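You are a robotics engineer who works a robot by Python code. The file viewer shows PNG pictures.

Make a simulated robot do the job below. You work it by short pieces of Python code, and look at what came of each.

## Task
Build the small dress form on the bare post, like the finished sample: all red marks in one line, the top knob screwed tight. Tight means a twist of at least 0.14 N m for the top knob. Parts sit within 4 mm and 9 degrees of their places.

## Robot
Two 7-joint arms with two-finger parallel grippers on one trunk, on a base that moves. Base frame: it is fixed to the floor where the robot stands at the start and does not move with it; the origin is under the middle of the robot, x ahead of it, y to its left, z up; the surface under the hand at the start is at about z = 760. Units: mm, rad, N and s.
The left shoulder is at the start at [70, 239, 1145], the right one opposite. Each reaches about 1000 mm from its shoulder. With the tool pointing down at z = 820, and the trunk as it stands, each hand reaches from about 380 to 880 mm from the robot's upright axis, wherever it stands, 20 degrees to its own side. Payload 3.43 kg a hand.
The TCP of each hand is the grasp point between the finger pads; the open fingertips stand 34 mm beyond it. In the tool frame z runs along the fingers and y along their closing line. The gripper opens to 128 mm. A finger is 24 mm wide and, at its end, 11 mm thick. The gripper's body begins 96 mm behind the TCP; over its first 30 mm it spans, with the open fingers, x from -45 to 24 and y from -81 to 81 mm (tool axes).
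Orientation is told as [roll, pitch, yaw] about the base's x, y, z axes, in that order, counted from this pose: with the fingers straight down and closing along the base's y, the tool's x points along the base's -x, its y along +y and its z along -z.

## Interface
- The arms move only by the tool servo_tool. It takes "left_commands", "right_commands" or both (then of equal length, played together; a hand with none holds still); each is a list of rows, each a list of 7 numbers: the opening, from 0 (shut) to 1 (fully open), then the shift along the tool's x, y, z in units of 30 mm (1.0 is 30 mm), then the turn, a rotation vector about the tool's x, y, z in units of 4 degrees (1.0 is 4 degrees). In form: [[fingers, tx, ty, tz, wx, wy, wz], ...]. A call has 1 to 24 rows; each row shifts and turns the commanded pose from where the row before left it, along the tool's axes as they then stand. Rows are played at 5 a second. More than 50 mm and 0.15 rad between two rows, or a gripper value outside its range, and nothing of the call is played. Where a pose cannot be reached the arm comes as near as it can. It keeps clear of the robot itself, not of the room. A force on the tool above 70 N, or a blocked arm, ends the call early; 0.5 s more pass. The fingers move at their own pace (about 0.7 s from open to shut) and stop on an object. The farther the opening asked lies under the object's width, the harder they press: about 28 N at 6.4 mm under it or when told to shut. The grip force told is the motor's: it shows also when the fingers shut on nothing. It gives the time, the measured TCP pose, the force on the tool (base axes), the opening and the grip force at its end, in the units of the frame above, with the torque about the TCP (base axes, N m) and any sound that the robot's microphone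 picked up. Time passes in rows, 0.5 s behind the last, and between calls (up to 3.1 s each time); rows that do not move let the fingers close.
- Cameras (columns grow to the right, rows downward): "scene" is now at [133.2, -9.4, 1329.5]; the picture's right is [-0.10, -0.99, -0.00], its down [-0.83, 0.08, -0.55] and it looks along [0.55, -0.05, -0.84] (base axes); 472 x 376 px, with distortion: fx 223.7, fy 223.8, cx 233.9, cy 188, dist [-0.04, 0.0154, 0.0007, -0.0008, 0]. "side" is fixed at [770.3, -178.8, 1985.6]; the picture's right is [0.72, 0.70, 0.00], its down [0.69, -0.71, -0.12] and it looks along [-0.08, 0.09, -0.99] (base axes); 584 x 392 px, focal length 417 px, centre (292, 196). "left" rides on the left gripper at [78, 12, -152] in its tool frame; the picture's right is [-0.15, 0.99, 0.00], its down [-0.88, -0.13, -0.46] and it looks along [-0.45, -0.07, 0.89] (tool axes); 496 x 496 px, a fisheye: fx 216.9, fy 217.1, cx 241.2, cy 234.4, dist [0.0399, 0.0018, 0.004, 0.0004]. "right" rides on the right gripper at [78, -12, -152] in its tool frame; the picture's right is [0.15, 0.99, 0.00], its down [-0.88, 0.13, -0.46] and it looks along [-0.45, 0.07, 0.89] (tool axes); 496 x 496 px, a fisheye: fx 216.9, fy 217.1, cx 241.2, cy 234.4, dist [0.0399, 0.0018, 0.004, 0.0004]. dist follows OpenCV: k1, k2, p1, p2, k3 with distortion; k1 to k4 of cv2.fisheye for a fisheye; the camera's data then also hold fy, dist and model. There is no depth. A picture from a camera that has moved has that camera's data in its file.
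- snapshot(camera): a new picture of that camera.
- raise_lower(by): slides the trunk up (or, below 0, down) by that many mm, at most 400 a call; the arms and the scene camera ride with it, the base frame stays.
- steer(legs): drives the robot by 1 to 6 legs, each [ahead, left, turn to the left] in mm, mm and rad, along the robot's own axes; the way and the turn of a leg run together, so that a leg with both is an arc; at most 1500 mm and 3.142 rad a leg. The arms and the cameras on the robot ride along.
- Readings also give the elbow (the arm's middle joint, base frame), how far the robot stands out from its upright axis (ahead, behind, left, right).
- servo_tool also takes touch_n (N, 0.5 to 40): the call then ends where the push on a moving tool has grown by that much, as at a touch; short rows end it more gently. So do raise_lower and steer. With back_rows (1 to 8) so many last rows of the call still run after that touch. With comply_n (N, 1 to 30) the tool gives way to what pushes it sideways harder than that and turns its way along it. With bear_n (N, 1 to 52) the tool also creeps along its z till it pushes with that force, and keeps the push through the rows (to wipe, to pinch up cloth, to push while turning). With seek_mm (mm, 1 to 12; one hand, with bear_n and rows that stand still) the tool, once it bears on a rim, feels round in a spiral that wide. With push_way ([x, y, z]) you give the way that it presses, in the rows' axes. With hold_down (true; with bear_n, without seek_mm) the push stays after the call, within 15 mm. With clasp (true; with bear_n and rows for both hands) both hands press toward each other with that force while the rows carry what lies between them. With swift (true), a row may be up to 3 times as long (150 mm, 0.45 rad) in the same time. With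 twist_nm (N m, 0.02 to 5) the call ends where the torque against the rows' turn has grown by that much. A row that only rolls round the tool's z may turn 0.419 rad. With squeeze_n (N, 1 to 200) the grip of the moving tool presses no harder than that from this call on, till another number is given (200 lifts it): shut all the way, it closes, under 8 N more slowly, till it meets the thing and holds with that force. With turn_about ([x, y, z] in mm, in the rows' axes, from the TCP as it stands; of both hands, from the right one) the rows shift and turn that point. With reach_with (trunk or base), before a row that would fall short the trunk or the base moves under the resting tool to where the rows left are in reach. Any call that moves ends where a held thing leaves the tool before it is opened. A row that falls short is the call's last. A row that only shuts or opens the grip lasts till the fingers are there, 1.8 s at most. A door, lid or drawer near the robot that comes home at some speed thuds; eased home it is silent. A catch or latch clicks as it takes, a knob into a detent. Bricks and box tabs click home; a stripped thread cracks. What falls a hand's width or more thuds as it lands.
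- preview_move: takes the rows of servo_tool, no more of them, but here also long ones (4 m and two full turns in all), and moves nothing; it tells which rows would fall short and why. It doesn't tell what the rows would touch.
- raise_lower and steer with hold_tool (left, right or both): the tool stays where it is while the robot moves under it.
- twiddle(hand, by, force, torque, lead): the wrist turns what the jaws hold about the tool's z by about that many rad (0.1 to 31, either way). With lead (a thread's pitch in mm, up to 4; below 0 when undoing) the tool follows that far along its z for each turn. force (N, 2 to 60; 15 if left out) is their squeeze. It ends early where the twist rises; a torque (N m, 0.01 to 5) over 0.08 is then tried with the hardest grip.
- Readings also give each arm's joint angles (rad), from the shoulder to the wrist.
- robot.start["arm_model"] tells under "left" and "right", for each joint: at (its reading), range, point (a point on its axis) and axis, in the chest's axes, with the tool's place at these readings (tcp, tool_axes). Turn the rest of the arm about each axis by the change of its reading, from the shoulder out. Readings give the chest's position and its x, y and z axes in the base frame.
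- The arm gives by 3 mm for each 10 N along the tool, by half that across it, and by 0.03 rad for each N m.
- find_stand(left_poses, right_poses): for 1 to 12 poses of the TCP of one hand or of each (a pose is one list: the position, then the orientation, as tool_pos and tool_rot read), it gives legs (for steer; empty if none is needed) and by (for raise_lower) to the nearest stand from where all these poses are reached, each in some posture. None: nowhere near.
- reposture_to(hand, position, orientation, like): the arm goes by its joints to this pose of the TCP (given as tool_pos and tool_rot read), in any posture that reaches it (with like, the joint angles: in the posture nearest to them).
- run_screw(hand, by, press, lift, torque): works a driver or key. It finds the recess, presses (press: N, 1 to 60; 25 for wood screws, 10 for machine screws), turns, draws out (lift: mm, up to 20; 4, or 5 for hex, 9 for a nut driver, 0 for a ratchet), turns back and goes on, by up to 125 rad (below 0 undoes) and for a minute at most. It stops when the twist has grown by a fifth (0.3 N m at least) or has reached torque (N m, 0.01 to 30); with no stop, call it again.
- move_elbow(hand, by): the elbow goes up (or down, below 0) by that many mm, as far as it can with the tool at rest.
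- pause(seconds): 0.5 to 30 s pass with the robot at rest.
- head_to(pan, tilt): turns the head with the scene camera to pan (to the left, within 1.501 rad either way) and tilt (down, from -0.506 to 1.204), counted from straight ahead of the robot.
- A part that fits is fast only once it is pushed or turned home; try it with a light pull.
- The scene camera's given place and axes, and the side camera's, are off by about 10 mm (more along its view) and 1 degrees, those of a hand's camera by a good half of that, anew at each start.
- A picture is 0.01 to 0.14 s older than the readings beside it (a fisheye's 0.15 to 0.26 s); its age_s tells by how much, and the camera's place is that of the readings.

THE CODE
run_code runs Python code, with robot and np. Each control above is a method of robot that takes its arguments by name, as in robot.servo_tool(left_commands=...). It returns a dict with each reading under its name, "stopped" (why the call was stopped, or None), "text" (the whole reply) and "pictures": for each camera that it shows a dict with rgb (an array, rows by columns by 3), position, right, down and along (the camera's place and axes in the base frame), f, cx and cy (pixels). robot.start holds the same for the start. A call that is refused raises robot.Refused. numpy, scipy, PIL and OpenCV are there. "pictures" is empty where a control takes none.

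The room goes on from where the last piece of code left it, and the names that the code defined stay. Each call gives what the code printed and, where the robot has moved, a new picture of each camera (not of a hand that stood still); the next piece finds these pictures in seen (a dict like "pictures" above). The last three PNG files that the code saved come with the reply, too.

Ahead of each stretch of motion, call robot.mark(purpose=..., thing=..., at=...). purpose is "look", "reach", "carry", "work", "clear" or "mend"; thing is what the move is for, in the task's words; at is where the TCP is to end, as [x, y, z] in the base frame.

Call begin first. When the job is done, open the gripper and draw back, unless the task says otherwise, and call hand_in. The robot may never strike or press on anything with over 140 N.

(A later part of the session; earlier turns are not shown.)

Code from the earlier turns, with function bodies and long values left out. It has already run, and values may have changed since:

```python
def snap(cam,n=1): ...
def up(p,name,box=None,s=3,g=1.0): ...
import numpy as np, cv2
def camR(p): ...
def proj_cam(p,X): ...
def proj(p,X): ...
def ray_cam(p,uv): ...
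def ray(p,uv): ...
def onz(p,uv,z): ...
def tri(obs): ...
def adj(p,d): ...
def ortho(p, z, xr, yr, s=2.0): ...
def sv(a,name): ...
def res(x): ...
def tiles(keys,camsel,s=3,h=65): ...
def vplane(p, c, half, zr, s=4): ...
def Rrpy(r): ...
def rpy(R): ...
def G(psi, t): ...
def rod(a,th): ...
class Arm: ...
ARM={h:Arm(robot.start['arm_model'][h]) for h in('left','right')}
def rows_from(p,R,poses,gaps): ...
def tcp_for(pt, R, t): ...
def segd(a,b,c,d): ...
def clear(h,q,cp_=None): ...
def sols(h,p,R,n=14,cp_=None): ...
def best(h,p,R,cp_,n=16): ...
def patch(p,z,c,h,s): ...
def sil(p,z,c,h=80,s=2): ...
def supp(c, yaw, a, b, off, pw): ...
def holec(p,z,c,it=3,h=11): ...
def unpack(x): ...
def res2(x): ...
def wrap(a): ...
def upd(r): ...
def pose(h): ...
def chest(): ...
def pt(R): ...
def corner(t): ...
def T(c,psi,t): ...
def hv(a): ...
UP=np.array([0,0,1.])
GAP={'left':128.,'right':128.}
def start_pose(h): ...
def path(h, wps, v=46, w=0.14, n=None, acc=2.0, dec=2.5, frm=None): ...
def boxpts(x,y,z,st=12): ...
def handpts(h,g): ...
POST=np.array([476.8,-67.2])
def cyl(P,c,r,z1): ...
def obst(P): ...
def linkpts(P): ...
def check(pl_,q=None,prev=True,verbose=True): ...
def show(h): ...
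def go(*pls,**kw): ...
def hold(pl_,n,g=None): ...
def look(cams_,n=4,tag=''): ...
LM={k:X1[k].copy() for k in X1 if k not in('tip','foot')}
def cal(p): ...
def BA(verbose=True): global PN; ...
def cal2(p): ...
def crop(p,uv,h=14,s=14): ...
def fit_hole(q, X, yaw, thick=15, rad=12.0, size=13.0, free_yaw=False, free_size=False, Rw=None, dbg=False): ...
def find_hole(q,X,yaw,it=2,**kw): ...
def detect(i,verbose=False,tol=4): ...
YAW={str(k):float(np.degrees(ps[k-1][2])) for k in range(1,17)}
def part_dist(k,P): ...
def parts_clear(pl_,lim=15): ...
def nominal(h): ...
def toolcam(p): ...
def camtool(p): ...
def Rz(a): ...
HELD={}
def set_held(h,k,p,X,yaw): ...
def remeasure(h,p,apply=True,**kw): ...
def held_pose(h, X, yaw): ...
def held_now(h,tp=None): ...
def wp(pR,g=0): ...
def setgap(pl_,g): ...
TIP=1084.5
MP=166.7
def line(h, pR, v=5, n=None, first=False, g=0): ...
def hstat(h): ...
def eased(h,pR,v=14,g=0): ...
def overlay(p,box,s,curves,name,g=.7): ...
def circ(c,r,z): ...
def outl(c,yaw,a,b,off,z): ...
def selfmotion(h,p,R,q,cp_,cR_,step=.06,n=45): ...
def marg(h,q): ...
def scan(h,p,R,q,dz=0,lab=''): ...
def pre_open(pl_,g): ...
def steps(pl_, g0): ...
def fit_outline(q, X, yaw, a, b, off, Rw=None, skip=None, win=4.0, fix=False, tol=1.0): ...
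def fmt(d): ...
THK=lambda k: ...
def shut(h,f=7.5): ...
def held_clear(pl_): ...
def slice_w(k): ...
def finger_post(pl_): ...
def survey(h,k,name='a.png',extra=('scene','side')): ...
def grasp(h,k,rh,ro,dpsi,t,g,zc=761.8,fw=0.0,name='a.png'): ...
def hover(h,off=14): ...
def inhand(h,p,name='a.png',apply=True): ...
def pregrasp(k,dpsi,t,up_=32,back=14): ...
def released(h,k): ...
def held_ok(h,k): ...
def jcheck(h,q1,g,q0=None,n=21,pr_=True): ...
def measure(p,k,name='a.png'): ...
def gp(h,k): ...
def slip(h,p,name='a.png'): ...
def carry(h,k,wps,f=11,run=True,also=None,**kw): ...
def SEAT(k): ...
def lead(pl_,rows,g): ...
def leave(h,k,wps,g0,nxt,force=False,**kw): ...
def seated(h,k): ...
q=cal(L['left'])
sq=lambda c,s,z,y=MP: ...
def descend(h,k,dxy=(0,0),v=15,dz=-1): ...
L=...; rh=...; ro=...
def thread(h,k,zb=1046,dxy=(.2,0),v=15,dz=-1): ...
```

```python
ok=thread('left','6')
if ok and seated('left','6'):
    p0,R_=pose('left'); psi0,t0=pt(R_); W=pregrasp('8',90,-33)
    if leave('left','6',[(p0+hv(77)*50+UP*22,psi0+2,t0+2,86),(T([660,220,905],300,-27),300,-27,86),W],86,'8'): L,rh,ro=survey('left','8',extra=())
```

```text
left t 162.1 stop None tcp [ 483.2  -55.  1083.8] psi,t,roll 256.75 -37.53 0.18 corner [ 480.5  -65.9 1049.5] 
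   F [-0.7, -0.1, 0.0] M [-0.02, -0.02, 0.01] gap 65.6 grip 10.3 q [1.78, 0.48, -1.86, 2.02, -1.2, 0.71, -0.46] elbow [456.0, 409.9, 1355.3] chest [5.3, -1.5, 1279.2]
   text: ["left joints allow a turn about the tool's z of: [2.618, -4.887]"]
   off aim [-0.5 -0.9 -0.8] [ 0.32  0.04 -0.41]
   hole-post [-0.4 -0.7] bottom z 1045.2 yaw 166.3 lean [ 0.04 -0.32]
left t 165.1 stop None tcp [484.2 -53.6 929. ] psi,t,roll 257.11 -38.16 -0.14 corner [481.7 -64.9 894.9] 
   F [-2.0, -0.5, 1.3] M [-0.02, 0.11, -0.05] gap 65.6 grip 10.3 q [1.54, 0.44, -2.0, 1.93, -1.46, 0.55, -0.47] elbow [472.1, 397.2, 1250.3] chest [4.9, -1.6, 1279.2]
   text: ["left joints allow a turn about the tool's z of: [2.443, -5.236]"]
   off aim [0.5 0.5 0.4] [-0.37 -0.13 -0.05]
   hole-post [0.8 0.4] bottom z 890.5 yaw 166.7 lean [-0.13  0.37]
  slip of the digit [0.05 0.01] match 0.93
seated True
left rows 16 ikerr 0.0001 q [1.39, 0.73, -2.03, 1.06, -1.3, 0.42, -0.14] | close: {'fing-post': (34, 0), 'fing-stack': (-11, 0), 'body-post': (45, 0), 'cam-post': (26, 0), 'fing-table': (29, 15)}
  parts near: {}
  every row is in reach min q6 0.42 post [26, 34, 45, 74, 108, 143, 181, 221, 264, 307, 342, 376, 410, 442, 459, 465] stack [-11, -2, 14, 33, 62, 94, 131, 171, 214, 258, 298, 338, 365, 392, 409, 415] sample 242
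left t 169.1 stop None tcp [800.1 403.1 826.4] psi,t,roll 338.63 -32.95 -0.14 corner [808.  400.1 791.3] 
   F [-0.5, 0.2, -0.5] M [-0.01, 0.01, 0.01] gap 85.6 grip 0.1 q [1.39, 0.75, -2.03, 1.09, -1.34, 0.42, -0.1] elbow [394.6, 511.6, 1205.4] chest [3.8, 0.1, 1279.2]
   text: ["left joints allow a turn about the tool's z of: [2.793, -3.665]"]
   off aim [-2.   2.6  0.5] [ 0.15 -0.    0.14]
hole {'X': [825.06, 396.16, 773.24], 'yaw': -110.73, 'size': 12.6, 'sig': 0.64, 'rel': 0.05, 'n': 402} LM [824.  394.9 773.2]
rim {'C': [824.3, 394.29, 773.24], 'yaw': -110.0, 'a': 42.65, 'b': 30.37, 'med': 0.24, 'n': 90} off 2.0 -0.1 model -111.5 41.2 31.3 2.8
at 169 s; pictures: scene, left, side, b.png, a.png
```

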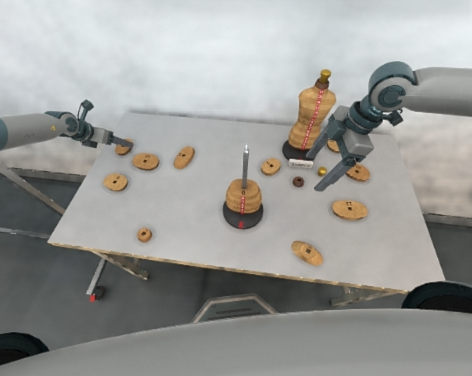

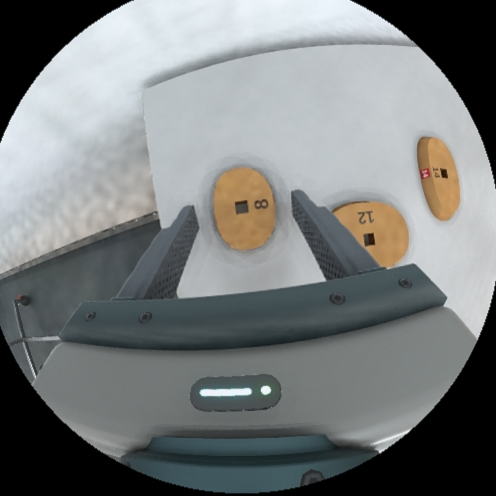

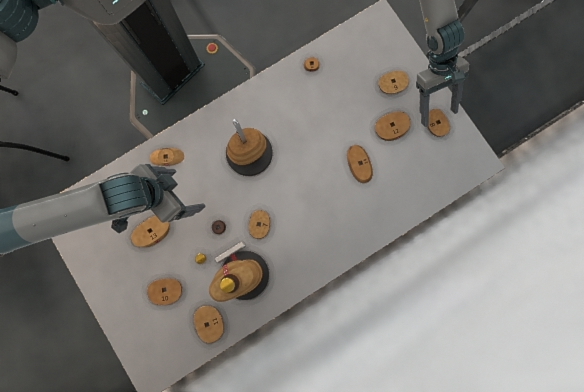

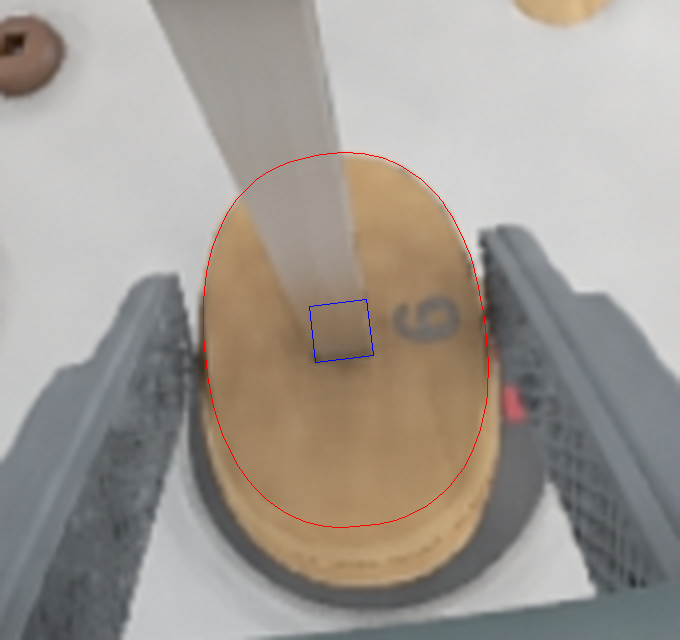

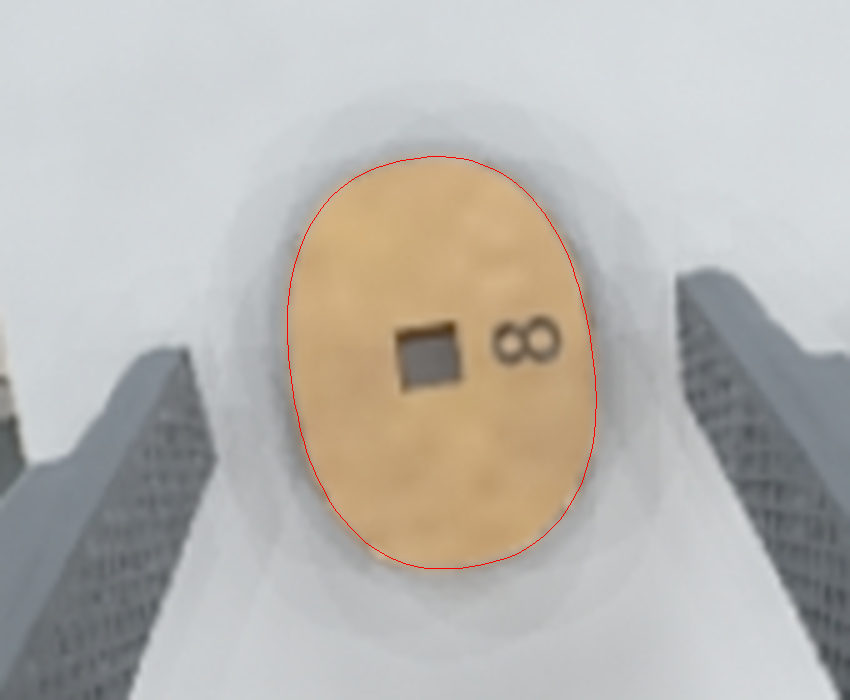

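```python
grasp('left','8',rh,ro,90,-33,86,zc=762.3,name='c.png')
cp_,cR_=chest()
def postures(h,p,R,q,g,every=6,n=60):
    for q in selfmotion(h,p,R,np.array(q,float),cp_,cR_,n=n)[::every]:
        if marg(h,q)<0: continue
        t_,R_,P,_=ARM[h].fk(q,cp_,cR_); o=[obst(x) for x,r in linkpts(P)]
        print(np.round(q,2),'m',round(marg(h,q),2),'elbow',P[3].round(),'forearm-post',round(o[1]['post']-52),'-stack',round(o[1]['stack']-52),'-sample',round(o[1]['sample']-52))
    print({k:{a:round(b) for a,b in obst(p+v@R.T).items()} for k,v in handpts(h,g).items()})
for tt in(-27,):
    print('pick +'); postures('right',T([*LM['7'][:2],762],307.9,tt),G(307.9,tt),[1.3,.45,-1.8,1.55,-2.3,1.55,2.2],82)
    print('seat +'); postures('right',T([*POST,SEAT(7)+3],76.7,tt),G(76.7,tt),[1.3,.8,-1.6,2.2,-1.7,1,0],62)
    print('seat -'); postures('right',T([*POST,SEAT(7)+3],76.7,tt),G(76.7,tt),[1.3,.8,-1.6,2.2,1.4,-1,-3.0],62)
    print('top -'); postures('right',T([*POST,1100],76.7,tt),G(76.7,tt),[1.6,.8,-1.6,2.2,1.7,-1.2,-3.0],62)
```

```text
parts near: {'8': (np.float64(10.5), 2)}
left t 171.0 stop None tcp [816.1 396.8 798.3] psi,t,roll 340.05 -33.12 0.05 corner [824.1 393.9 763.3] 
   F [0.4, -0.5, -0.3] M [0.01, -0.01, 0.0] gap 85.6 grip 0.2 q [1.31, 0.68, -1.98, 0.95, -1.29, 0.42, -0.17] elbow [409.6, 483.5, 1174.5] chest [3.9, -0.1, 1279.1]
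   text: ["left joints allow a turn about the tool's z of: [2.793, -3.84]"]
   off aim [0.5 1.  0.9] [-0.09 -0.09  0.06]
left t 173.4 stop None tcp [817.4 396.  798.6] psi,t,roll 340.0 -33.29 0.05 corner [825.5 393.  763.6] 
   F [-0.6, 0.3, 0.2] M [-0.01, -0.01, 0.0] gap 60.8 grip 4.8 q [1.31, 0.68, -1.98, 0.96, -1.29, 0.41, -0.17] elbow [408.9, 485.2, 1175.1] chest [3.8, -0.1, 1279.1]
   text: ["left joints allow a turn about the tool's z of: [2.793, -3.84]"]
hole {'X': [822.98, 396.0, 773.24], 'yaw': -111.55, 'size': 12.6, 'sig': 0.65, 'rel': 0.06, 'n': 548}
rim {'C': [822.3, 394.13, 773.24], 'yaw': -110.56, 'a': 42.93, 'b': 30.65, 'med': 0.26, 'n': 90} expected width 62.6
pick +
[ 1.62  0.19 -2.49  1.55 -1.93  1.    2.51] m 0.07 elbow [ 495. -300. 1272.] forearm-post 52 -stack 63 -sample 128
[ 1.5   0.3  -2.27  1.55 -2.05  1.18  2.43] m 0.3 elbow [ 484. -343. 1231.] forearm-post 52 -stack 63 -sample 118
[ 1.37  0.39 -2.03  1.55 -2.17  1.34  2.33] m 0.53 elbow [ 467. -372. 1185.] forearm-post 52 -stack 63 -sample 112
[ 1.23  0.43 -1.8   1.55 -2.3   1.48  2.22] m 0.53 elbow [ 446. -390. 1137.] forearm-post 52 -stack 63 -sample 111
[ 1.07  0.45 -1.55  1.55 -2.43  1.6   2.09] m 0.41 elbow [ 422. -395. 1090.] forearm-post 52 -stack 63 -sample 117
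[ 0.93  0.43 -1.32  1.55 -2.58  1.7   1.96] m 0.28 elbow [ 396. -388. 1044.] forearm-post 51 -stack 63 -sample 126
[ 0.79  0.38 -1.09  1.55 -2.75  1.78  1.8 ] m 0.11 elbow [ 370. -371. 1002.] forearm-post 48 -stack 61 -sample 135
{'fing': {'post': 143, 'stack': 93, 'sample': 67, 'table': 0}, 'body': {'post': 54, 'stack': 34, 'sample': 115, 'table': 101}, 'cam': {'post': 147, 'stack': 117, 'sample': 67, 'table': 192}}
seat +
[ 1.94  0.46 -2.48  2.21 -2.17  0.37  0.69] m 0.09 elbow [ 445. -412. 1395.] forearm-post 75 -stack 203 -sample 224
[ 1.83  0.57 -2.31  2.21 -2.03  0.52  0.49] m 0.25 elbow [ 437. -448. 1353.] forearm-post 75 -stack 203 -sample 223
[ 1.68  0.66 -2.1   2.21 -1.97  0.69  0.35] m 0.3 elbow [ 425. -478. 1300.] forearm-post 75 -stack 203 -sample 220
[ 1.5   0.72 -1.87  2.21 -1.95  0.87  0.25] m 0.3 elbow [ 411. -497. 1245.] forearm-post 75 -stack 203 -sample 216
[ 1.31  0.75 -1.63  2.21 -1.95  1.03  0.17] m 0.3 elbow [ 394. -505. 1190.] forearm-post 75 -stack 203 -sample 212
[ 1.11  0.74 -1.39  2.21 -1.96  1.19  0.1 ] m 0.3 elbow [ 376. -503. 1135.] forearm-post 75 -stack 203 -sample 210
[ 0.92  0.69 -1.15  2.21 -1.99  1.36  0.02] m 0.3 elbow [ 356. -489. 1080.] forearm-post 75 -stack 203 -sample 209
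[ 0.75  0.61 -0.92  2.21 -2.03  1.54 -0.06] m 0.3 elbow [ 334. -463. 1026.] forearm-post 75 -stack 199 -sample 211
[ 0.61  0.49 -0.7   2.21 -2.1   1.72 -0.16] m 0.28 elbow [ 311. -422.  975.] forearm-post 75 -stack 187 -sample 215
[ 0.49  0.34 -0.52  2.21 -2.19  1.91 -0.29] m 0.09 elbow [ 288. -368.  933.] forearm-post 75 -stack 167 -sample 220
{'fing': {'post': 23, 'stack': 3, 'sample': 223, 'table': 147}, 'body': {'post': 19, 'stack': 108, 'sample': 188, 'table': 248}, 'cam': {'post': 18, 'stack': 195, 'sample': 271, 'table': 339}}
seat -
[ 1.94  0.46 -2.48  2.21  0.97 -0.37 -2.45] m 0.09 elbow [ 445. -412. 1396.] forearm-post 75 -stack 203 -sample 224
[ 1.83  0.57 -2.32  2.21  1.11 -0.52 -2.65] m 0.25 elbow [ 438. -447. 1354.] forearm-post 75 -stack 203 -sample 223
[ 1.68  0.66 -2.11  2.21  1.17 -0.69 -2.79] m 0.21 elbow [ 426. -478. 1301.] forearm-post 75 -stack 203 -sample 220
[ 1.5   0.72 -1.87  2.21  1.19 -0.86 -2.89] m 0.11 elbow [ 411. -497. 1245.] forearm-post 75 -stack 203 -sample 216
[ 1.31  0.75 -1.63  2.21  1.19 -1.03 -2.97] m 0.03 elbow [ 394. -505. 1190.] forearm-post 75 -stack 203 -sample 212
{'fing': {'post': 23, 'stack': 3, 'sample': 223, 'table': 147}, 'body': {'post': 19, 'stack': 108, 'sample': 188, 'table': 248}, 'cam': {'post': 18, 'stack': 195, 'sample': 271, 'table': 339}}
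top -
[ 1.89  0.74 -1.75  2.26  1.7  -0.98 -2.98] m 0.03 elbow [ 391. -505. 1380.] forearm-post 227 -stack 391 -sample 320
[ 1.7   0.75 -1.51  2.26  1.65 -1.16 -2.95] m 0.05 elbow [ 402. -507. 1323.] forearm-post 227 -stack 391 -sample 306
[ 1.5   0.73 -1.27  2.26  1.6  -1.34 -2.94] m 0.06 elbow [ 410. -500. 1266.] forearm-post 227 -stack 388 -sample 286
[ 1.32  0.67 -1.04  2.26  1.56 -1.52 -2.94] m 0.06 elbow [ 417. -481. 1208.] forearm-post 227 -stack 372 -sample 263
[ 1.16  0.57 -0.82  2.26  1.51 -1.73 -2.95] m 0.05 elbow [ 422. -448. 1150.] forearm-post 221 -stack 338 -sample 230
[ 1.02  0.43 -0.61  2.26  1.45 -1.95 -2.97] m 0.03 elbow [ 423. -400. 1096.] forearm-post 202 -stack 284 -sample 200
{'fing': {'post': 30, 'stack': 194, 'sample': 266, 'table': 338}, 'body': {'post': 139, 'stack': 296, 'sample': 257, 'table': 439}, 'cam': {'post': 205, 'stack': 386, 'sample': 359, 'table': 530}}
at 173 s; pictures: scene, left, side, c.png
```

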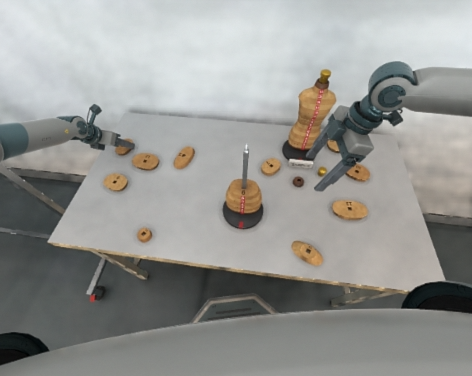

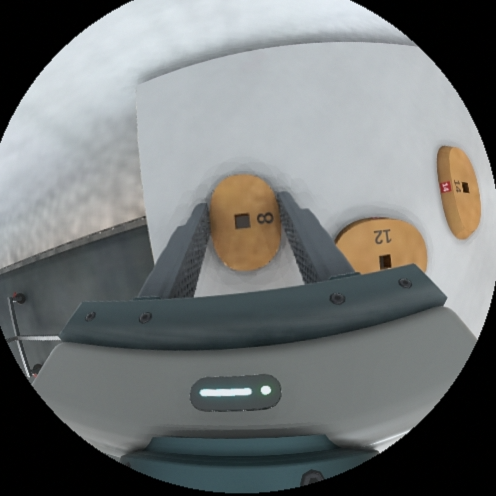

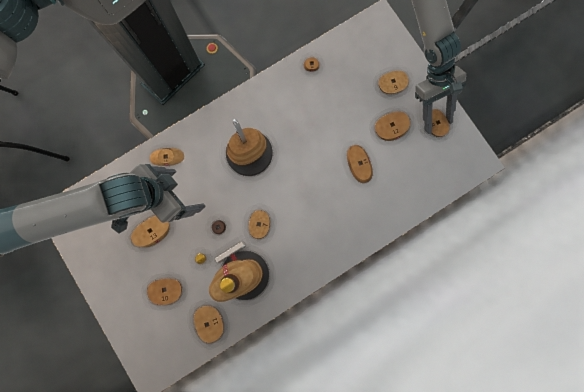

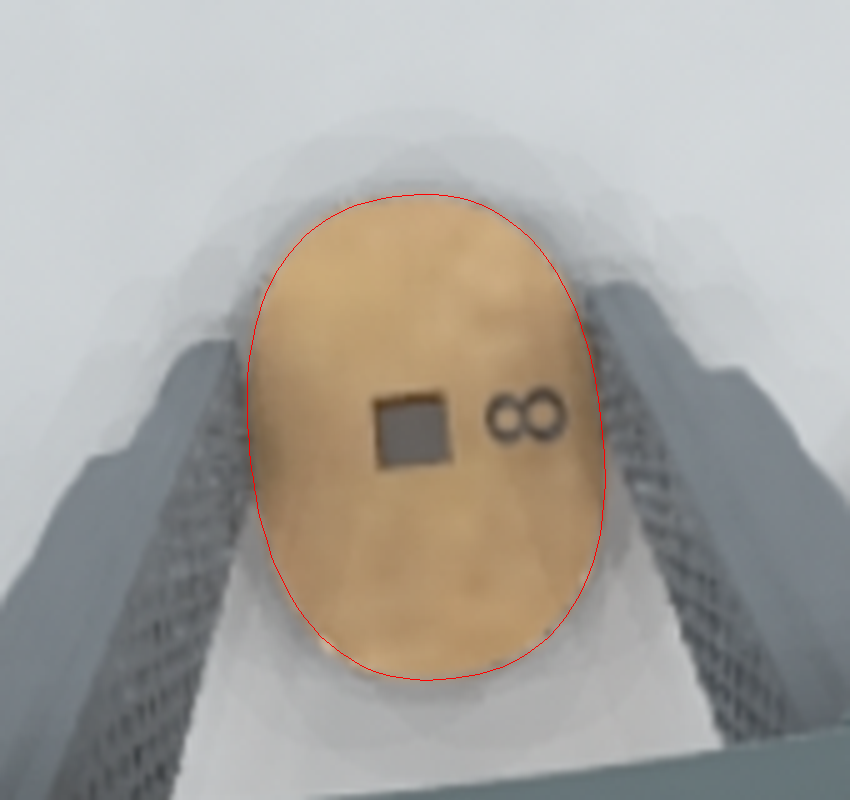

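```python
for pi_,psi,tt in(([600,-190,1010.],315,-15),([620,-185,950.],310,-22),([560,-220,1060.],320,-10)):
    pi_=np.array(pi_); Ri=G(psi,tt); qt,e=ARM['right'].ik(pi_,Ri,[1.5,.6,-1.75,1.9,-2.0,1.4,2.0],cp_,cR_); print(pi_,qt.round(2),e,marg('right',qt)); jcheck('right',qt,104)
```

```text
[ 600. -190. 1010.] [ 1.59  0.62 -1.71  1.92 -1.83  1.57  2.1 ] 2.4499950614594254e-08 0.43424103511040957
{'fing-sample': (52, 2), 'body-sample': (89, 3), 'fing-post': (11, 14), 'body-post': (46, 17), 'fing-stack': (64, 17)}
   [475, -267, 988, 289, -608, 1268, 15]
   [574, -226, 1018, 307, -596, 1268, 32]
   [636, -173, 1077, 324, -584, 1269, 53]
   [651, -112, 1142, 341, -571, 1270, 70]
   [621, -55, 1186, 357, -558, 1272, 81]
   [565, -14, 1191, 372, -543, 1273, 82]
   [510, -1, 1158, 387, -528, 1275, 73]
   [480, -20, 1099, 401, -512, 1276, 56]
   [490, -66, 1038, 414, -495, 1278, 35]
   [535, -127, 1003, 426, -478, 1280, 11]
   [600, -190, 1010, 438, -460, 1282, 15]
[ 620. -185.  950.] [ 1.51  0.53 -1.79  1.84 -2.    1.58  2.24] 2.423580041508107e-07 0.42642559696860993
{'fing-sample': (50, 2), 'body-sample': (84, 3), 'body-post': (13, 15), 'fing-post': (-4, 13), 'fing-stack': (7, 17), 'arm-post': (72, 20)}
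   [475, -267, 988, 289, -608, 1268, 15]
   [576, -226, 1011, 310, -594, 1266, 32]
   [640, -171, 1062, 330, -580, 1264, 52]
   [654, -106, 1118, 349, -564, 1262, 69]
   [624, -45, 1151, 367, -547, 1260, 79]
   [567, -3, 1145, 385, -530, 1258, 79]
   [513, 8, 1101, 401, -511, 1256, 69]
   [486, -15, 1034, 416, -491, 1254, 51]
   [500, -65, 971, 430, -471, 1252, 29]
   [551, -127, 938, 443, -449, 1250, 4]
   [620, -185, 950, 454, -427, 1247, 22]
[ 560. -220. 1060.] [ 1.67  0.75 -1.67  2.04 -1.68  1.58  1.99] 6.719874550236558e-07 0.42352198920972617
{'fing-sample': (54, 2), 'fing-post': (2, 17)}
   [475, -267, 988, 289, -608, 1268, 15]
   [570, -227, 1024, 302, -599, 1271, 32]
   [629, -177, 1090, 315, -591, 1274, 54]
   [641, -121, 1162, 327, -582, 1277, 71]
   [608, -69, 1214, 340, -572, 1281, 83]
   [549, -33, 1229, 351, -563, 1285, 84]
   [491, -22, 1203, 363, -552, 1290, 76]
   [457, -41, 1150, 373, -542, 1294, 60]
   [461, -87, 1092, 384, -530, 1299, 39]
   [500, -151, 1057, 394, -519, 1305, 15]
   [560, -220, 1060, 403, -507, 1310, 10]
at 173 s; pictures: none, as the robot has not moved
```

```python
tt=-28
W=pregrasp('7',266,tt,back=2,up_=34); print(W)
pr=path('right',[(np.array([590,-225,930.]),287,-6,90),W],v=36); steps(pr,104); qs=check(pr,prev=False); parts_clear(pr)
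pk=(T([*LM['7'][:2],762],W[1],tt),G(W[1],tt)); hv7=(T([*POST,1101],72.7,tt),G(72.7,tt)); st7=(T([*POST,SEAT(7)+3],72.7,tt),G(72.7,tt))
GAP['right']=60
pc=path('right',[(pk[0]+np.array([-3,-4,55]),W[1]+8,tt,60),(np.array([590,-185,1030.]),370,tt,60),(hv7[0]+np.array([45,-60,12]),60,tt,60),wp(hv7,60)],frm=pk); GAP['right']=104
q2=check(pc,q=qs[-1],prev=False); print(np.round(q2,2))
dn=dict(h='right',poses=[(hv7[0]+(st7[0]-hv7[0])*u,hv7[1]) for u in np.linspace(0,1,6)],gaps=[60]*6,rows=[]); print(np.round(check(dn,q=q2[-1],prev=False),2))
allp=pr['poses'][1::2]+[pk]+pc['poses'][1::2]+[hv7]+dn['poses'][1:]; p0,R_=pose('right'); print(len(allp),robot.preview_move(right_commands=rows_from(p0,R_,allp,[60]*len(allp)))['text'])
```

```text
(array([ 647.86947093, -190.83836726,  828.45387691]), 303.88351539540923, -28, 81)
right rows 10 ikerr 0.0 q [1.43, 0.38, -2.04, 1.58, 1.03, -1.4, -0.75] | close: {'body-sample': (54, 3), 'cam-sample': (42, 6), 'fing-table': (31, 9), 'body-post': (50, 9), 'body-stack': (45, 9), 'arm-post': (52, 9)}
  parts near: {}
right rows 19 ikerr 0.0001 q [2.07, 0.71, -1.98, 2.28, 1.69, -0.81, -2.89] | close: {'fing-table': (18, 0), 'body-post': (51, 0), 'body-stack': (39, 0), 'arm-post': (42, 2), 'fing-post': (24, 17)}
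[[ 1.41  0.38 -2.05  1.58  1.   -1.37 -0.77]
 [ 1.48  0.43 -2.05  1.69  1.   -1.37 -0.84]
 [ 1.55  0.47 -2.06  1.8   0.99 -1.36 -0.93]
 [ 1.61  0.52 -2.07  1.89  0.98 -1.33 -1.02]
 [ 1.66  0.56 -2.07  1.97  0.97 -1.3  -1.12]
 [ 1.71  0.6  -2.08  2.03  0.97 -1.26 -1.23]
 [ 1.75  0.64 -2.08  2.09  0.97 -1.21 -1.34]
 [ 1.8   0.68 -2.09  2.14  0.99 -1.16 -1.47]
 [ 1.85  0.72 -2.09  2.18  1.02 -1.1  -1.61]
 [ 1.9   0.76 -2.1   2.21  1.08 -1.04 -1.76]
 [ 1.96  0.79 -2.1   2.22  1.16 -0.98 -1.94]
 [ 2.02  0.81 -2.09  2.23  1.27 -0.94 -2.12]
 [ 2.07  0.83 -2.09  2.23  1.39 -0.9  -2.32]
 [ 2.1   0.83 -2.07  2.22  1.51 -0.88 -2.51]
 [ 2.12  0.83 -2.04  2.22  1.61 -0.87 -2.68]
 [ 2.11  0.83 -2.02  2.22  1.69 -0.86 -2.83]
 [ 2.09  0.78 -1.99  2.25  1.71 -0.84 -2.89]
 [ 2.08  0.73 -1.98  2.28  1.7  -0.81 -2.89]
 [ 2.07  0.71 -1.98  2.28  1.69 -0.81 -2.89]]
right rows 0 ikerr 0.0 q [1.69, 0.66, -2.14, 2.24, 1.07, -0.68, -2.64] | close: {'fing-post': (22, 1), 'body-post': (22, 5), 'fing-stack': (3, 5), 'cam-post': (19, 5)}
[[ 2.07  0.71 -1.98  2.28  1.69 -0.81 -2.89]
 [ 2.01  0.7  -2.03  2.3   1.56 -0.76 -2.83]
 [ 1.94  0.69 -2.07  2.3   1.43 -0.73 -2.77]
 [ 1.86  0.68 -2.1   2.29  1.3  -0.7  -2.71]
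 [ 1.78  0.67 -2.13  2.27  1.18 -0.69 -2.67]
 [ 1.69  0.66 -2.14  2.24  1.07 -0.68 -2.64]]
21 every row is in reach
at 173 s; pictures: scene, side
```

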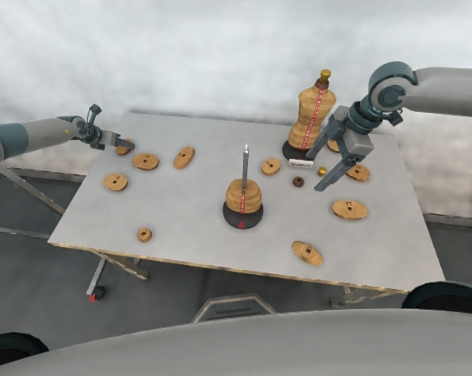

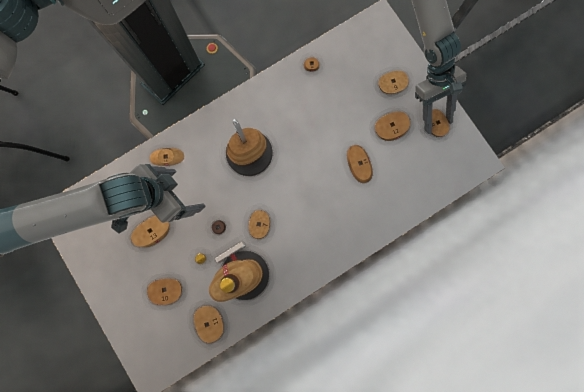

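```python
pr=path('right',[(np.array([585,-212,935.]),287,-6,90),W],v=32); steps(pr,104); qs=check(pr,prev=False); parts_clear(pr)
robot.mark(purpose='reach',thing='slice 7',at=[float(v) for v in W[0]])
r=go(pr)
L,rh,ro=survey('right','7',extra=())
```

```text
right rows 10 ikerr 0.0 q [1.43, 0.37, -2.04, 1.58, 1.04, -1.39, -0.75] | close: {'cam-sample': (52, 5), 'fing-table': (31, 9), 'body-post': (50, 9), 'body-stack': (45, 9), 'arm-post': (52, 9)}
  parts near: {}
right t 176.6 stop None tcp [ 645.6 -191.1  828.1] psi,t,roll 303.76 -27.96 0.1 corner [ 648.5 -195.6  792.4] 
   F [0.7, -0.3, 0.4] M [0.03, 0.01, -0.03] gap 80.7 grip 0.1 q [1.43, 0.38, -2.04, 1.61, 1.03, -1.41, -0.73] elbow [471.1, -374.0, 1209.4] chest [5.5, 0.7, 1280.3]
   text: ["right joints allow a turn about the tool's z of: [5.061, -2.443]"]
   off aim [-2.3 -0.3 -0.4] [-0.02  0.11 -0.12]
hole {'X': [651.17, -196.31, 773.29], 'yaw': 38.69, 'size': 12.6, 'sig': 0.81, 'rel': 0.03, 'n': 385} LM [ 651.8 -197.1  773.3]
rim {'C': [652.28, -195.71, 773.29], 'yaw': 37.23, 'a': 40.51, 'b': 29.1, 'med': 0.2, 'n': 90} off 1.2 -0.2 model 37.9 40.7 29.3 1.0
at 177 s; pictures: scene, right, side, a.png
```

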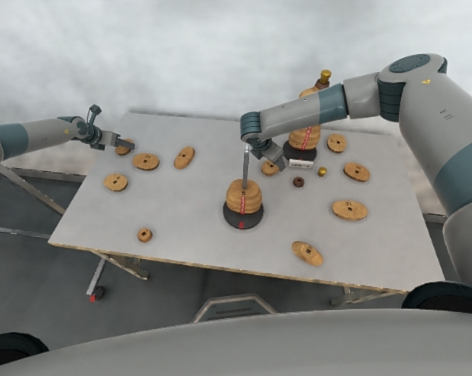

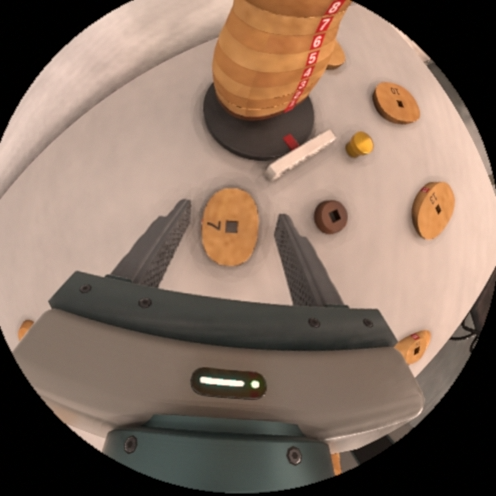

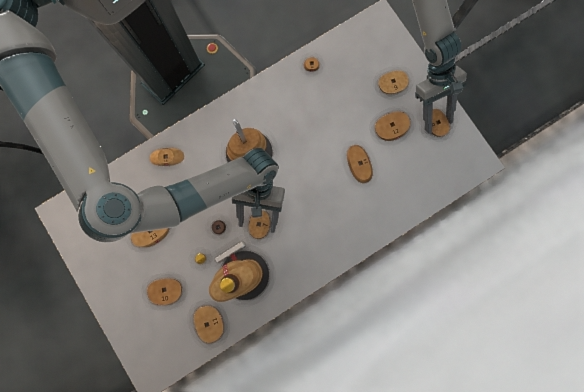

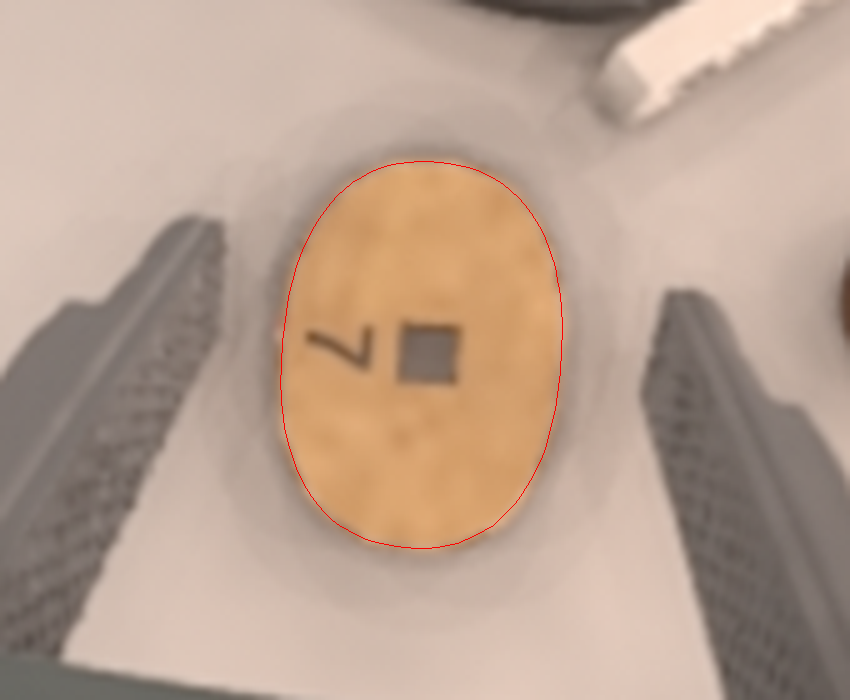

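```python
ro['yaw']=37.8
grasp('right','7',rh,ro,266,-28,81,zc=762.3,name='c.png')
if held_ok('right','7'):
    hov=hover('right'); p0,R_=pose('right'); psi0,t0=pt(R_); print(pt(hov[1]))
    wps7=[(p0+np.array([0,-4,55]),psi0+8,t0),(np.array([598,-190,1030.]),370,t0),(hov[0]+np.array([45,-60,12]),60,t0)]
    carry('right','7',wps7,run=False)
    pl,Rl=pose('left'); psl,tl=pt(Rl); GAP['left']=61
    pw=setgap(path('left',[(pl+np.array([-8,-2,50]),psl-2,tl,61),(np.array([720,310,1000.]),310,tl,61),(np.array([590,200,1120.]),280,tl,61)],v=34),0); qs=check(pw,prev=False); print(np.abs(np.array(qs)[:,5]).min()); parts_clear(dict(pw,gaps=[61]*len(pw['gaps'])))
```

```text
parts near: {'7': (np.float64(9.5), 2)}
right t 178.1 stop None tcp [ 651.2 -192.7  798. ] psi,t,roll 303.76 -27.96 0.1 corner [ 654.1 -197.2  762.3] 
   F [0.2, 0.1, 1.0] M [-0.03, -0.03, -0.02] gap 80.7 grip 0.1 q [1.38, 0.36, -2.05, 1.54, 1.0, -1.37, -0.74] elbow [467.0, -364.2, 1188.3] chest [5.5, 0.7, 1280.3]
   text: ["right joints allow a turn about the tool's z of: [5.061, -2.443]"]
   off aim [ 2.5 -0.6  0. ] [-0.02  0.11 -0.04]
right t 180.1 stop None tcp [ 651.6 -192.6  798.4] psi,t,roll 303.99 -27.96 0.1 corner [ 654.5 -197.1  762.7] 
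   F [1.0, 0.4, 2.5] M [-0.05, 0.01, 0.01] gap 59.8 grip 7.6 q [1.38, 0.36, -2.05, 1.54, 1.0, -1.37, -0.75] elbow [472.9, -362.5, 1187.9] chest [5.4, 0.9, 1280.3]
   text: ["right joints allow a turn about the tool's z of: [5.061, -2.443]"]
hole {'X': [651.32, -196.63, 773.29], 'yaw': 38.16, 'size': 12.6, 'sig': 0.8, 'rel': 0.06, 'n': 512}
rim {'C': [652.46, -196.03, 773.29], 'yaw': 37.52, 'a': 40.51, 'b': 29.18, 'med': 0.23, 'n': 90} expected width 61.4
(np.float64(73.19268484695118), np.float64(-27.960956903898197))
right rows 19 ikerr 0.0001 q [2.06, 0.72, -1.96, 2.29, 1.69, -0.82, -2.89] | close: {'fing-table': (18, 0), 'body-post': (54, 0), 'body-stack': (43, 0), 'arm-post': (49, 2), 'fing-sample': (54, 3), 'fing-post': (26, 17)}
  held near: {'table': (14, 0), 'post': (11, 18)}
  parts near: {}
  preview: every row is in reach | min |q6| 0.82 margin 0.11
right rows 0 ikerr 0.0 q [1.68, 0.66, -2.12, 2.24, 1.08, -0.69, -2.65] | close: {'fing-post': (21, 5), 'body-post': (21, 11), 'fing-stack': (4, 11), 'cam-post': (20, 11)}
  down: min |q6| 0.69
left rows 16 ikerr 0.0001 q [1.85, 0.95, -1.85, 1.9, -1.12, 0.97, -0.59] | close: {'fing-table': (14, 0)}
0.4220228364999514
  parts near: {}
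at 180 s; pictures: scene, right, side, c.png
```

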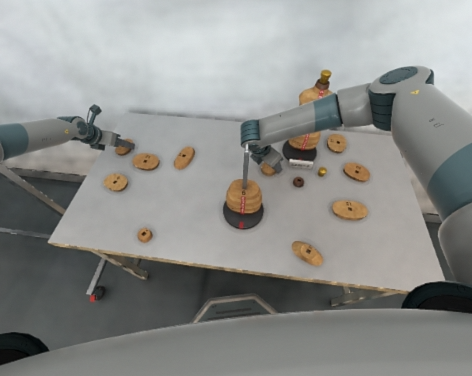

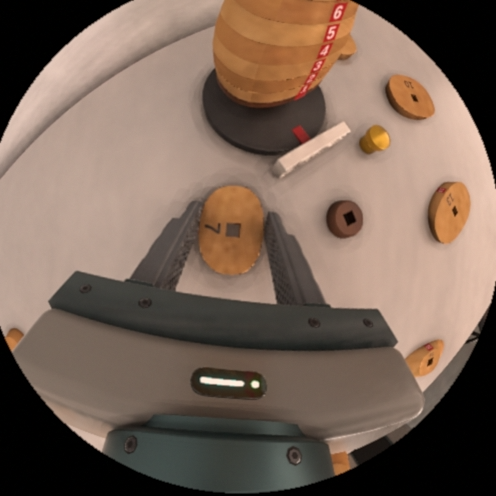

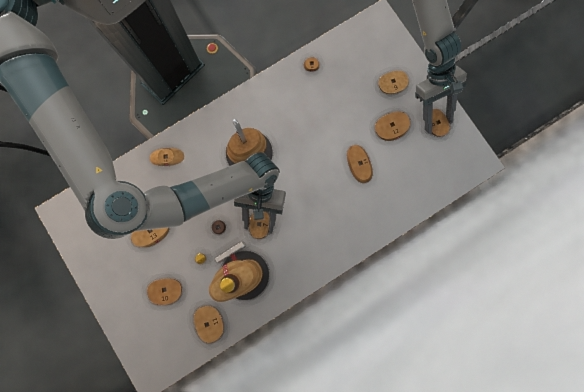

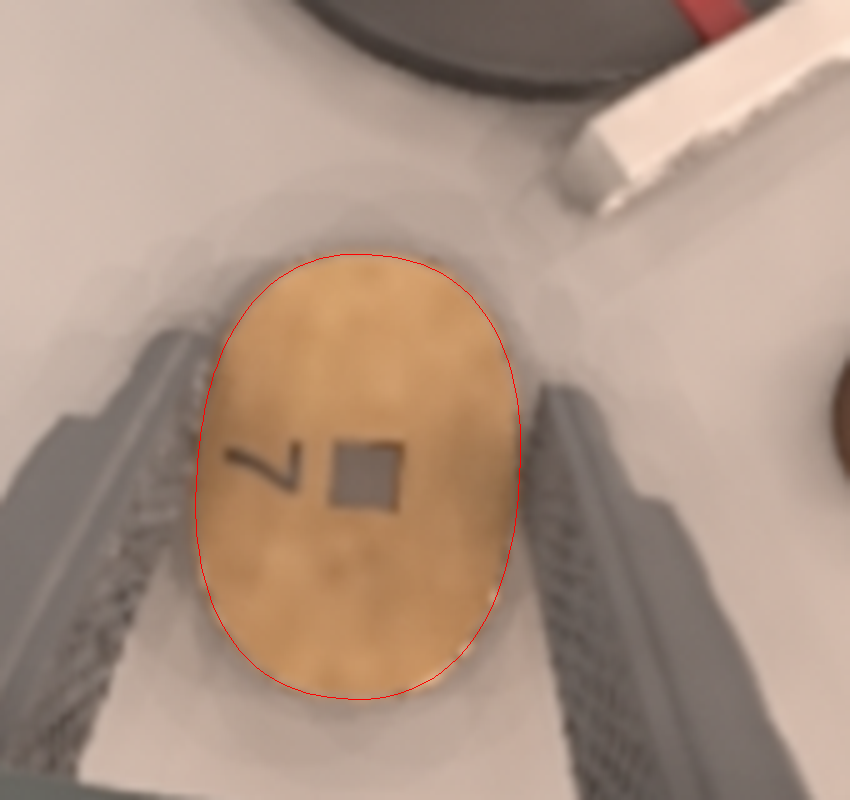

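```python
L,d=carry('right','7',wps7,also=pw)
Xh=held_now('right',camtool(L['right']))[0]; print(Xh, held_now('right')[0])
q=cal(L['right']); uv=proj(q,Xh)[0].astype(int)
overlay(q,(uv[0]-20,uv[1]-20,uv[0]+20,uv[1]+20),18,[(circ(POST,3,TIP),(255,0,0))],'b.png',.8)
```

```text
right rows 19 ikerr 0.0001 q [2.06, 0.72, -1.96, 2.29, 1.69, -0.82, -2.89] | close: {'fing-table': (18, 0), 'body-post': (54, 0), 'body-stack': (43, 0), 'arm-post': (49, 2), 'fing-sample': (54, 3), 'fing-post': (26, 17)}
  held near: {'table': (14, 0), 'post': (11, 18)}
  parts near: {}
  preview: every row is in reach | min |q6| 0.82 margin 0.11
right rows 0 ikerr 0.0 q [1.68, 0.66, -2.12, 2.24, 1.08, -0.69, -2.65] | close: {'fing-post': (21, 5), 'body-post': (21, 11), 'fing-stack': (4, 11), 'cam-post': (20, 11)}
  down: min |q6| 0.69
right t 184.6 stop None tcp [ 474.2  -69.5 1136.6] psi,t,roll 73.12 -28.08 0.15 corner [ 475.9  -64.3 1101. ] 
   F [-0.6, 0.5, 0.1] M [0.06, 0.0, 0.0] gap 59.6 grip 10.9 q [2.07, 0.71, -1.97, 2.31, 1.68, -0.81, -2.86] elbow [378.0, -495.3, 1434.9] chest [5.1, 0.5, 1279.3]
   text: ["left joints allow a turn about the tool's z of: [2.443, -4.014]", "right joints allow a turn about the tool's z of: [6.283, 0.0]"]
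   off aim [-3.5 -0.2 -1.7] [ 0.07 -0.18 -0.07]
left t 184.6 stop None tcp [ 591.7  199.8 1119.7] psi,t,roll 280.09 -33.12 0.19 corner [ 593.1  191.4 1084.7] 
   F [0.7, -0.9, 0.8] M [0.01, -0.03, 0.0] gap 60.6 grip 10.7 q [1.85, 0.96, -1.85, 1.9, -1.12, 0.98, -0.59] elbow [332.7, 570.9, 1348.4] chest [5.1, 0.5, 1279.3]
   text: ["left joints allow a turn about the tool's z of: [2.443, -4.014]", "right joints allow a turn about the tool's z of: [6.283, 0.0]"]
   off aim [ 1.7 -0.2 -0.3] [0.14 0.22 0.08]
   hole-post [-3.5 -0.2] bottom z 1096.8 yaw 166.6 lean [-0.05 -0.1 ]
  slip of the digit [0.01 0.09] match 0.97
[ 474.94196433  -64.39098733 1111.19538783] [ 476.39085298  -65.46016444 1111.84634887]
at 185 s; pictures: scene, right, left, side, a.png, b.png
```

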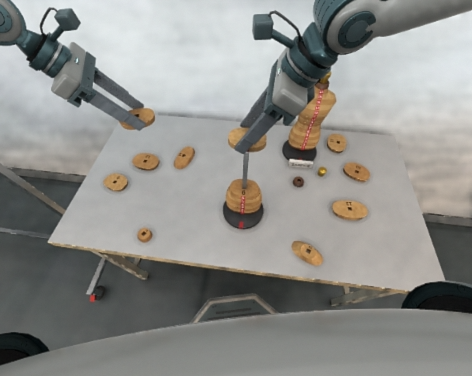

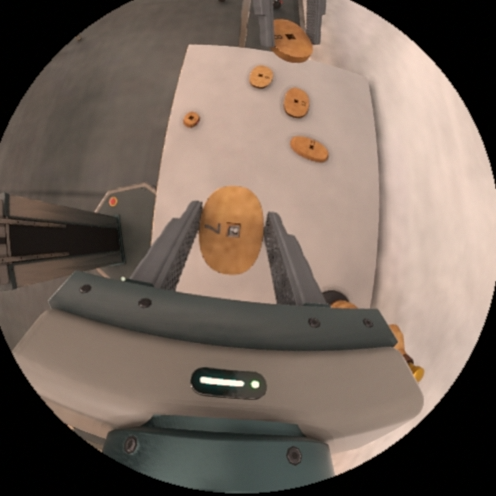

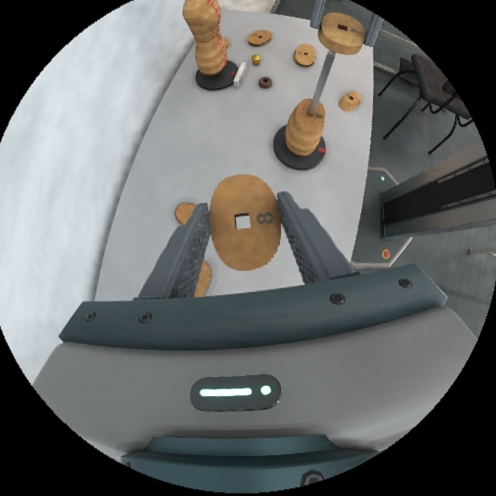

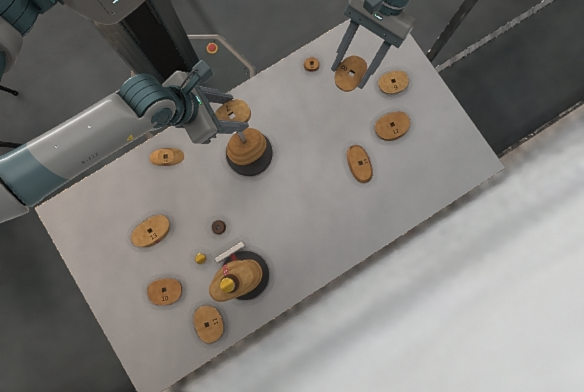

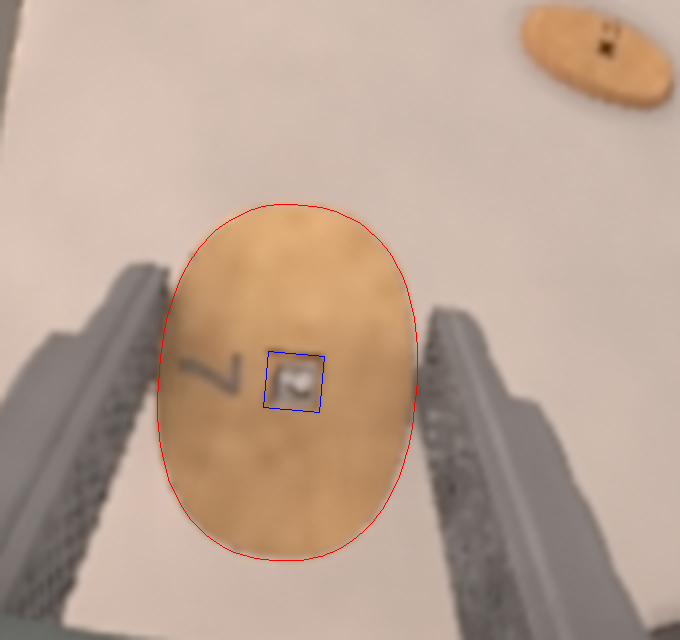

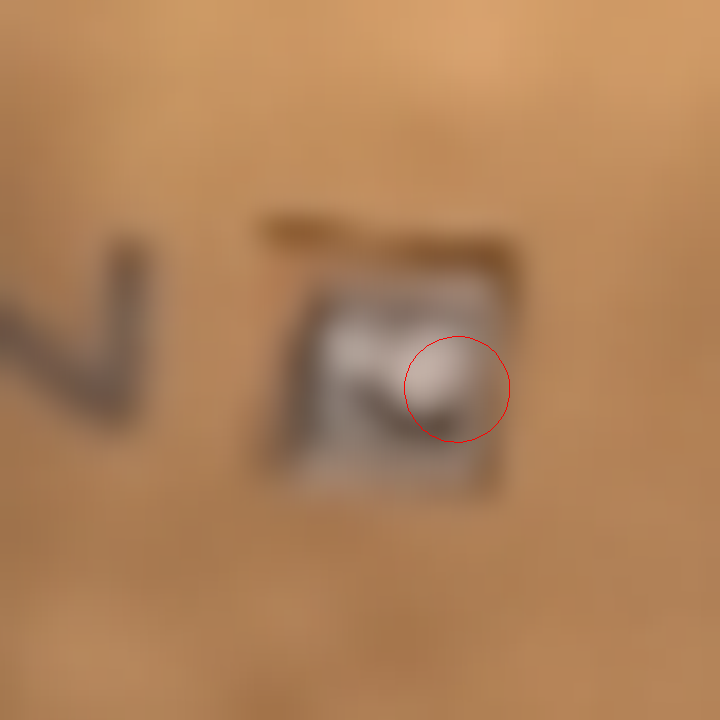

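```python
def thread(h,k,zb=1046,dxy=(.2,0),v=15,dz=-1,first=2):
    th=HELD[h]['th']; seat=SEAT(k) if k.isdigit() else SEAT(17)
    zb=max(zb,seat+dz)
    r=go(line(h,held_pose(h,np.r_[POST+dxy,zb+th],MP),v=5,first=first),touch_n=7,comply_n=2); hstat(h)
    X,_,_=held_now(h)
    if r['stopped'] and X[2]-th>max(1056,seat+3): print('CAUGHT HIGH'); return False
    if X[2]-th<seat+2.5: return True
    return descend(h,k,dxy,v,dz)
ok=thread('right','7',dxy=(.1,.3),first=1)
if ok: seated('right','7')
```

```text
right t 187.3 stop None tcp [ 478.6  -69.  1085.7] psi,t,roll 73.12 -28.08 0.15 corner [ 480.3  -63.8 1050.1] 
   F [-0.2, 0.1, -0.9] M [0.0, -0.01, -0.01] gap 59.6 grip 10.8 q [1.97, 0.7, -2.01, 2.31, 1.51, -0.77, -2.8] elbow [395.9, -493.2, 1401.2] chest [5.3, 0.5, 1279.3]
   text: ["right joints allow a turn about the tool's z of: [5.76, -0.175]"]
   off aim [ 0.8 -0.  -0.1] [ 0.1  -0.05 -0.07]
   hole-post [0.9 0.3] bottom z 1045.9 yaw 166.6 lean [-0.05 -0.1 ]
right t 190.2 stop None tcp [477.8 -70.1 946.1] psi,t,roll 73.35 -28.02 0.15 corner [479.4 -65.  910.4] 
   F [0.5, 0.7, 1.6] M [0.03, -0.07, 0.02] gap 59.6 grip 10.9 q [1.66, 0.67, -2.09, 2.25, 1.07, -0.72, -2.66] elbow [423.0, -483.1, 1291.5] chest [5.3, 0.6, 1279.4]
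   text: ["right joints allow a turn about the tool's z of: [6.283, -0.873]"]
   off aim [-0.  -1.1  1.3] [ 0.05 -0.04  0.16]
   hole-post [ 0.1 -0.8] bottom z 906.3 yaw 166.9 lean [-0.04 -0.05]
  slip of the digit [-0.02  0.12] match 0.91
seated True
at 190 s; pictures: scene, right, side, b.png
```

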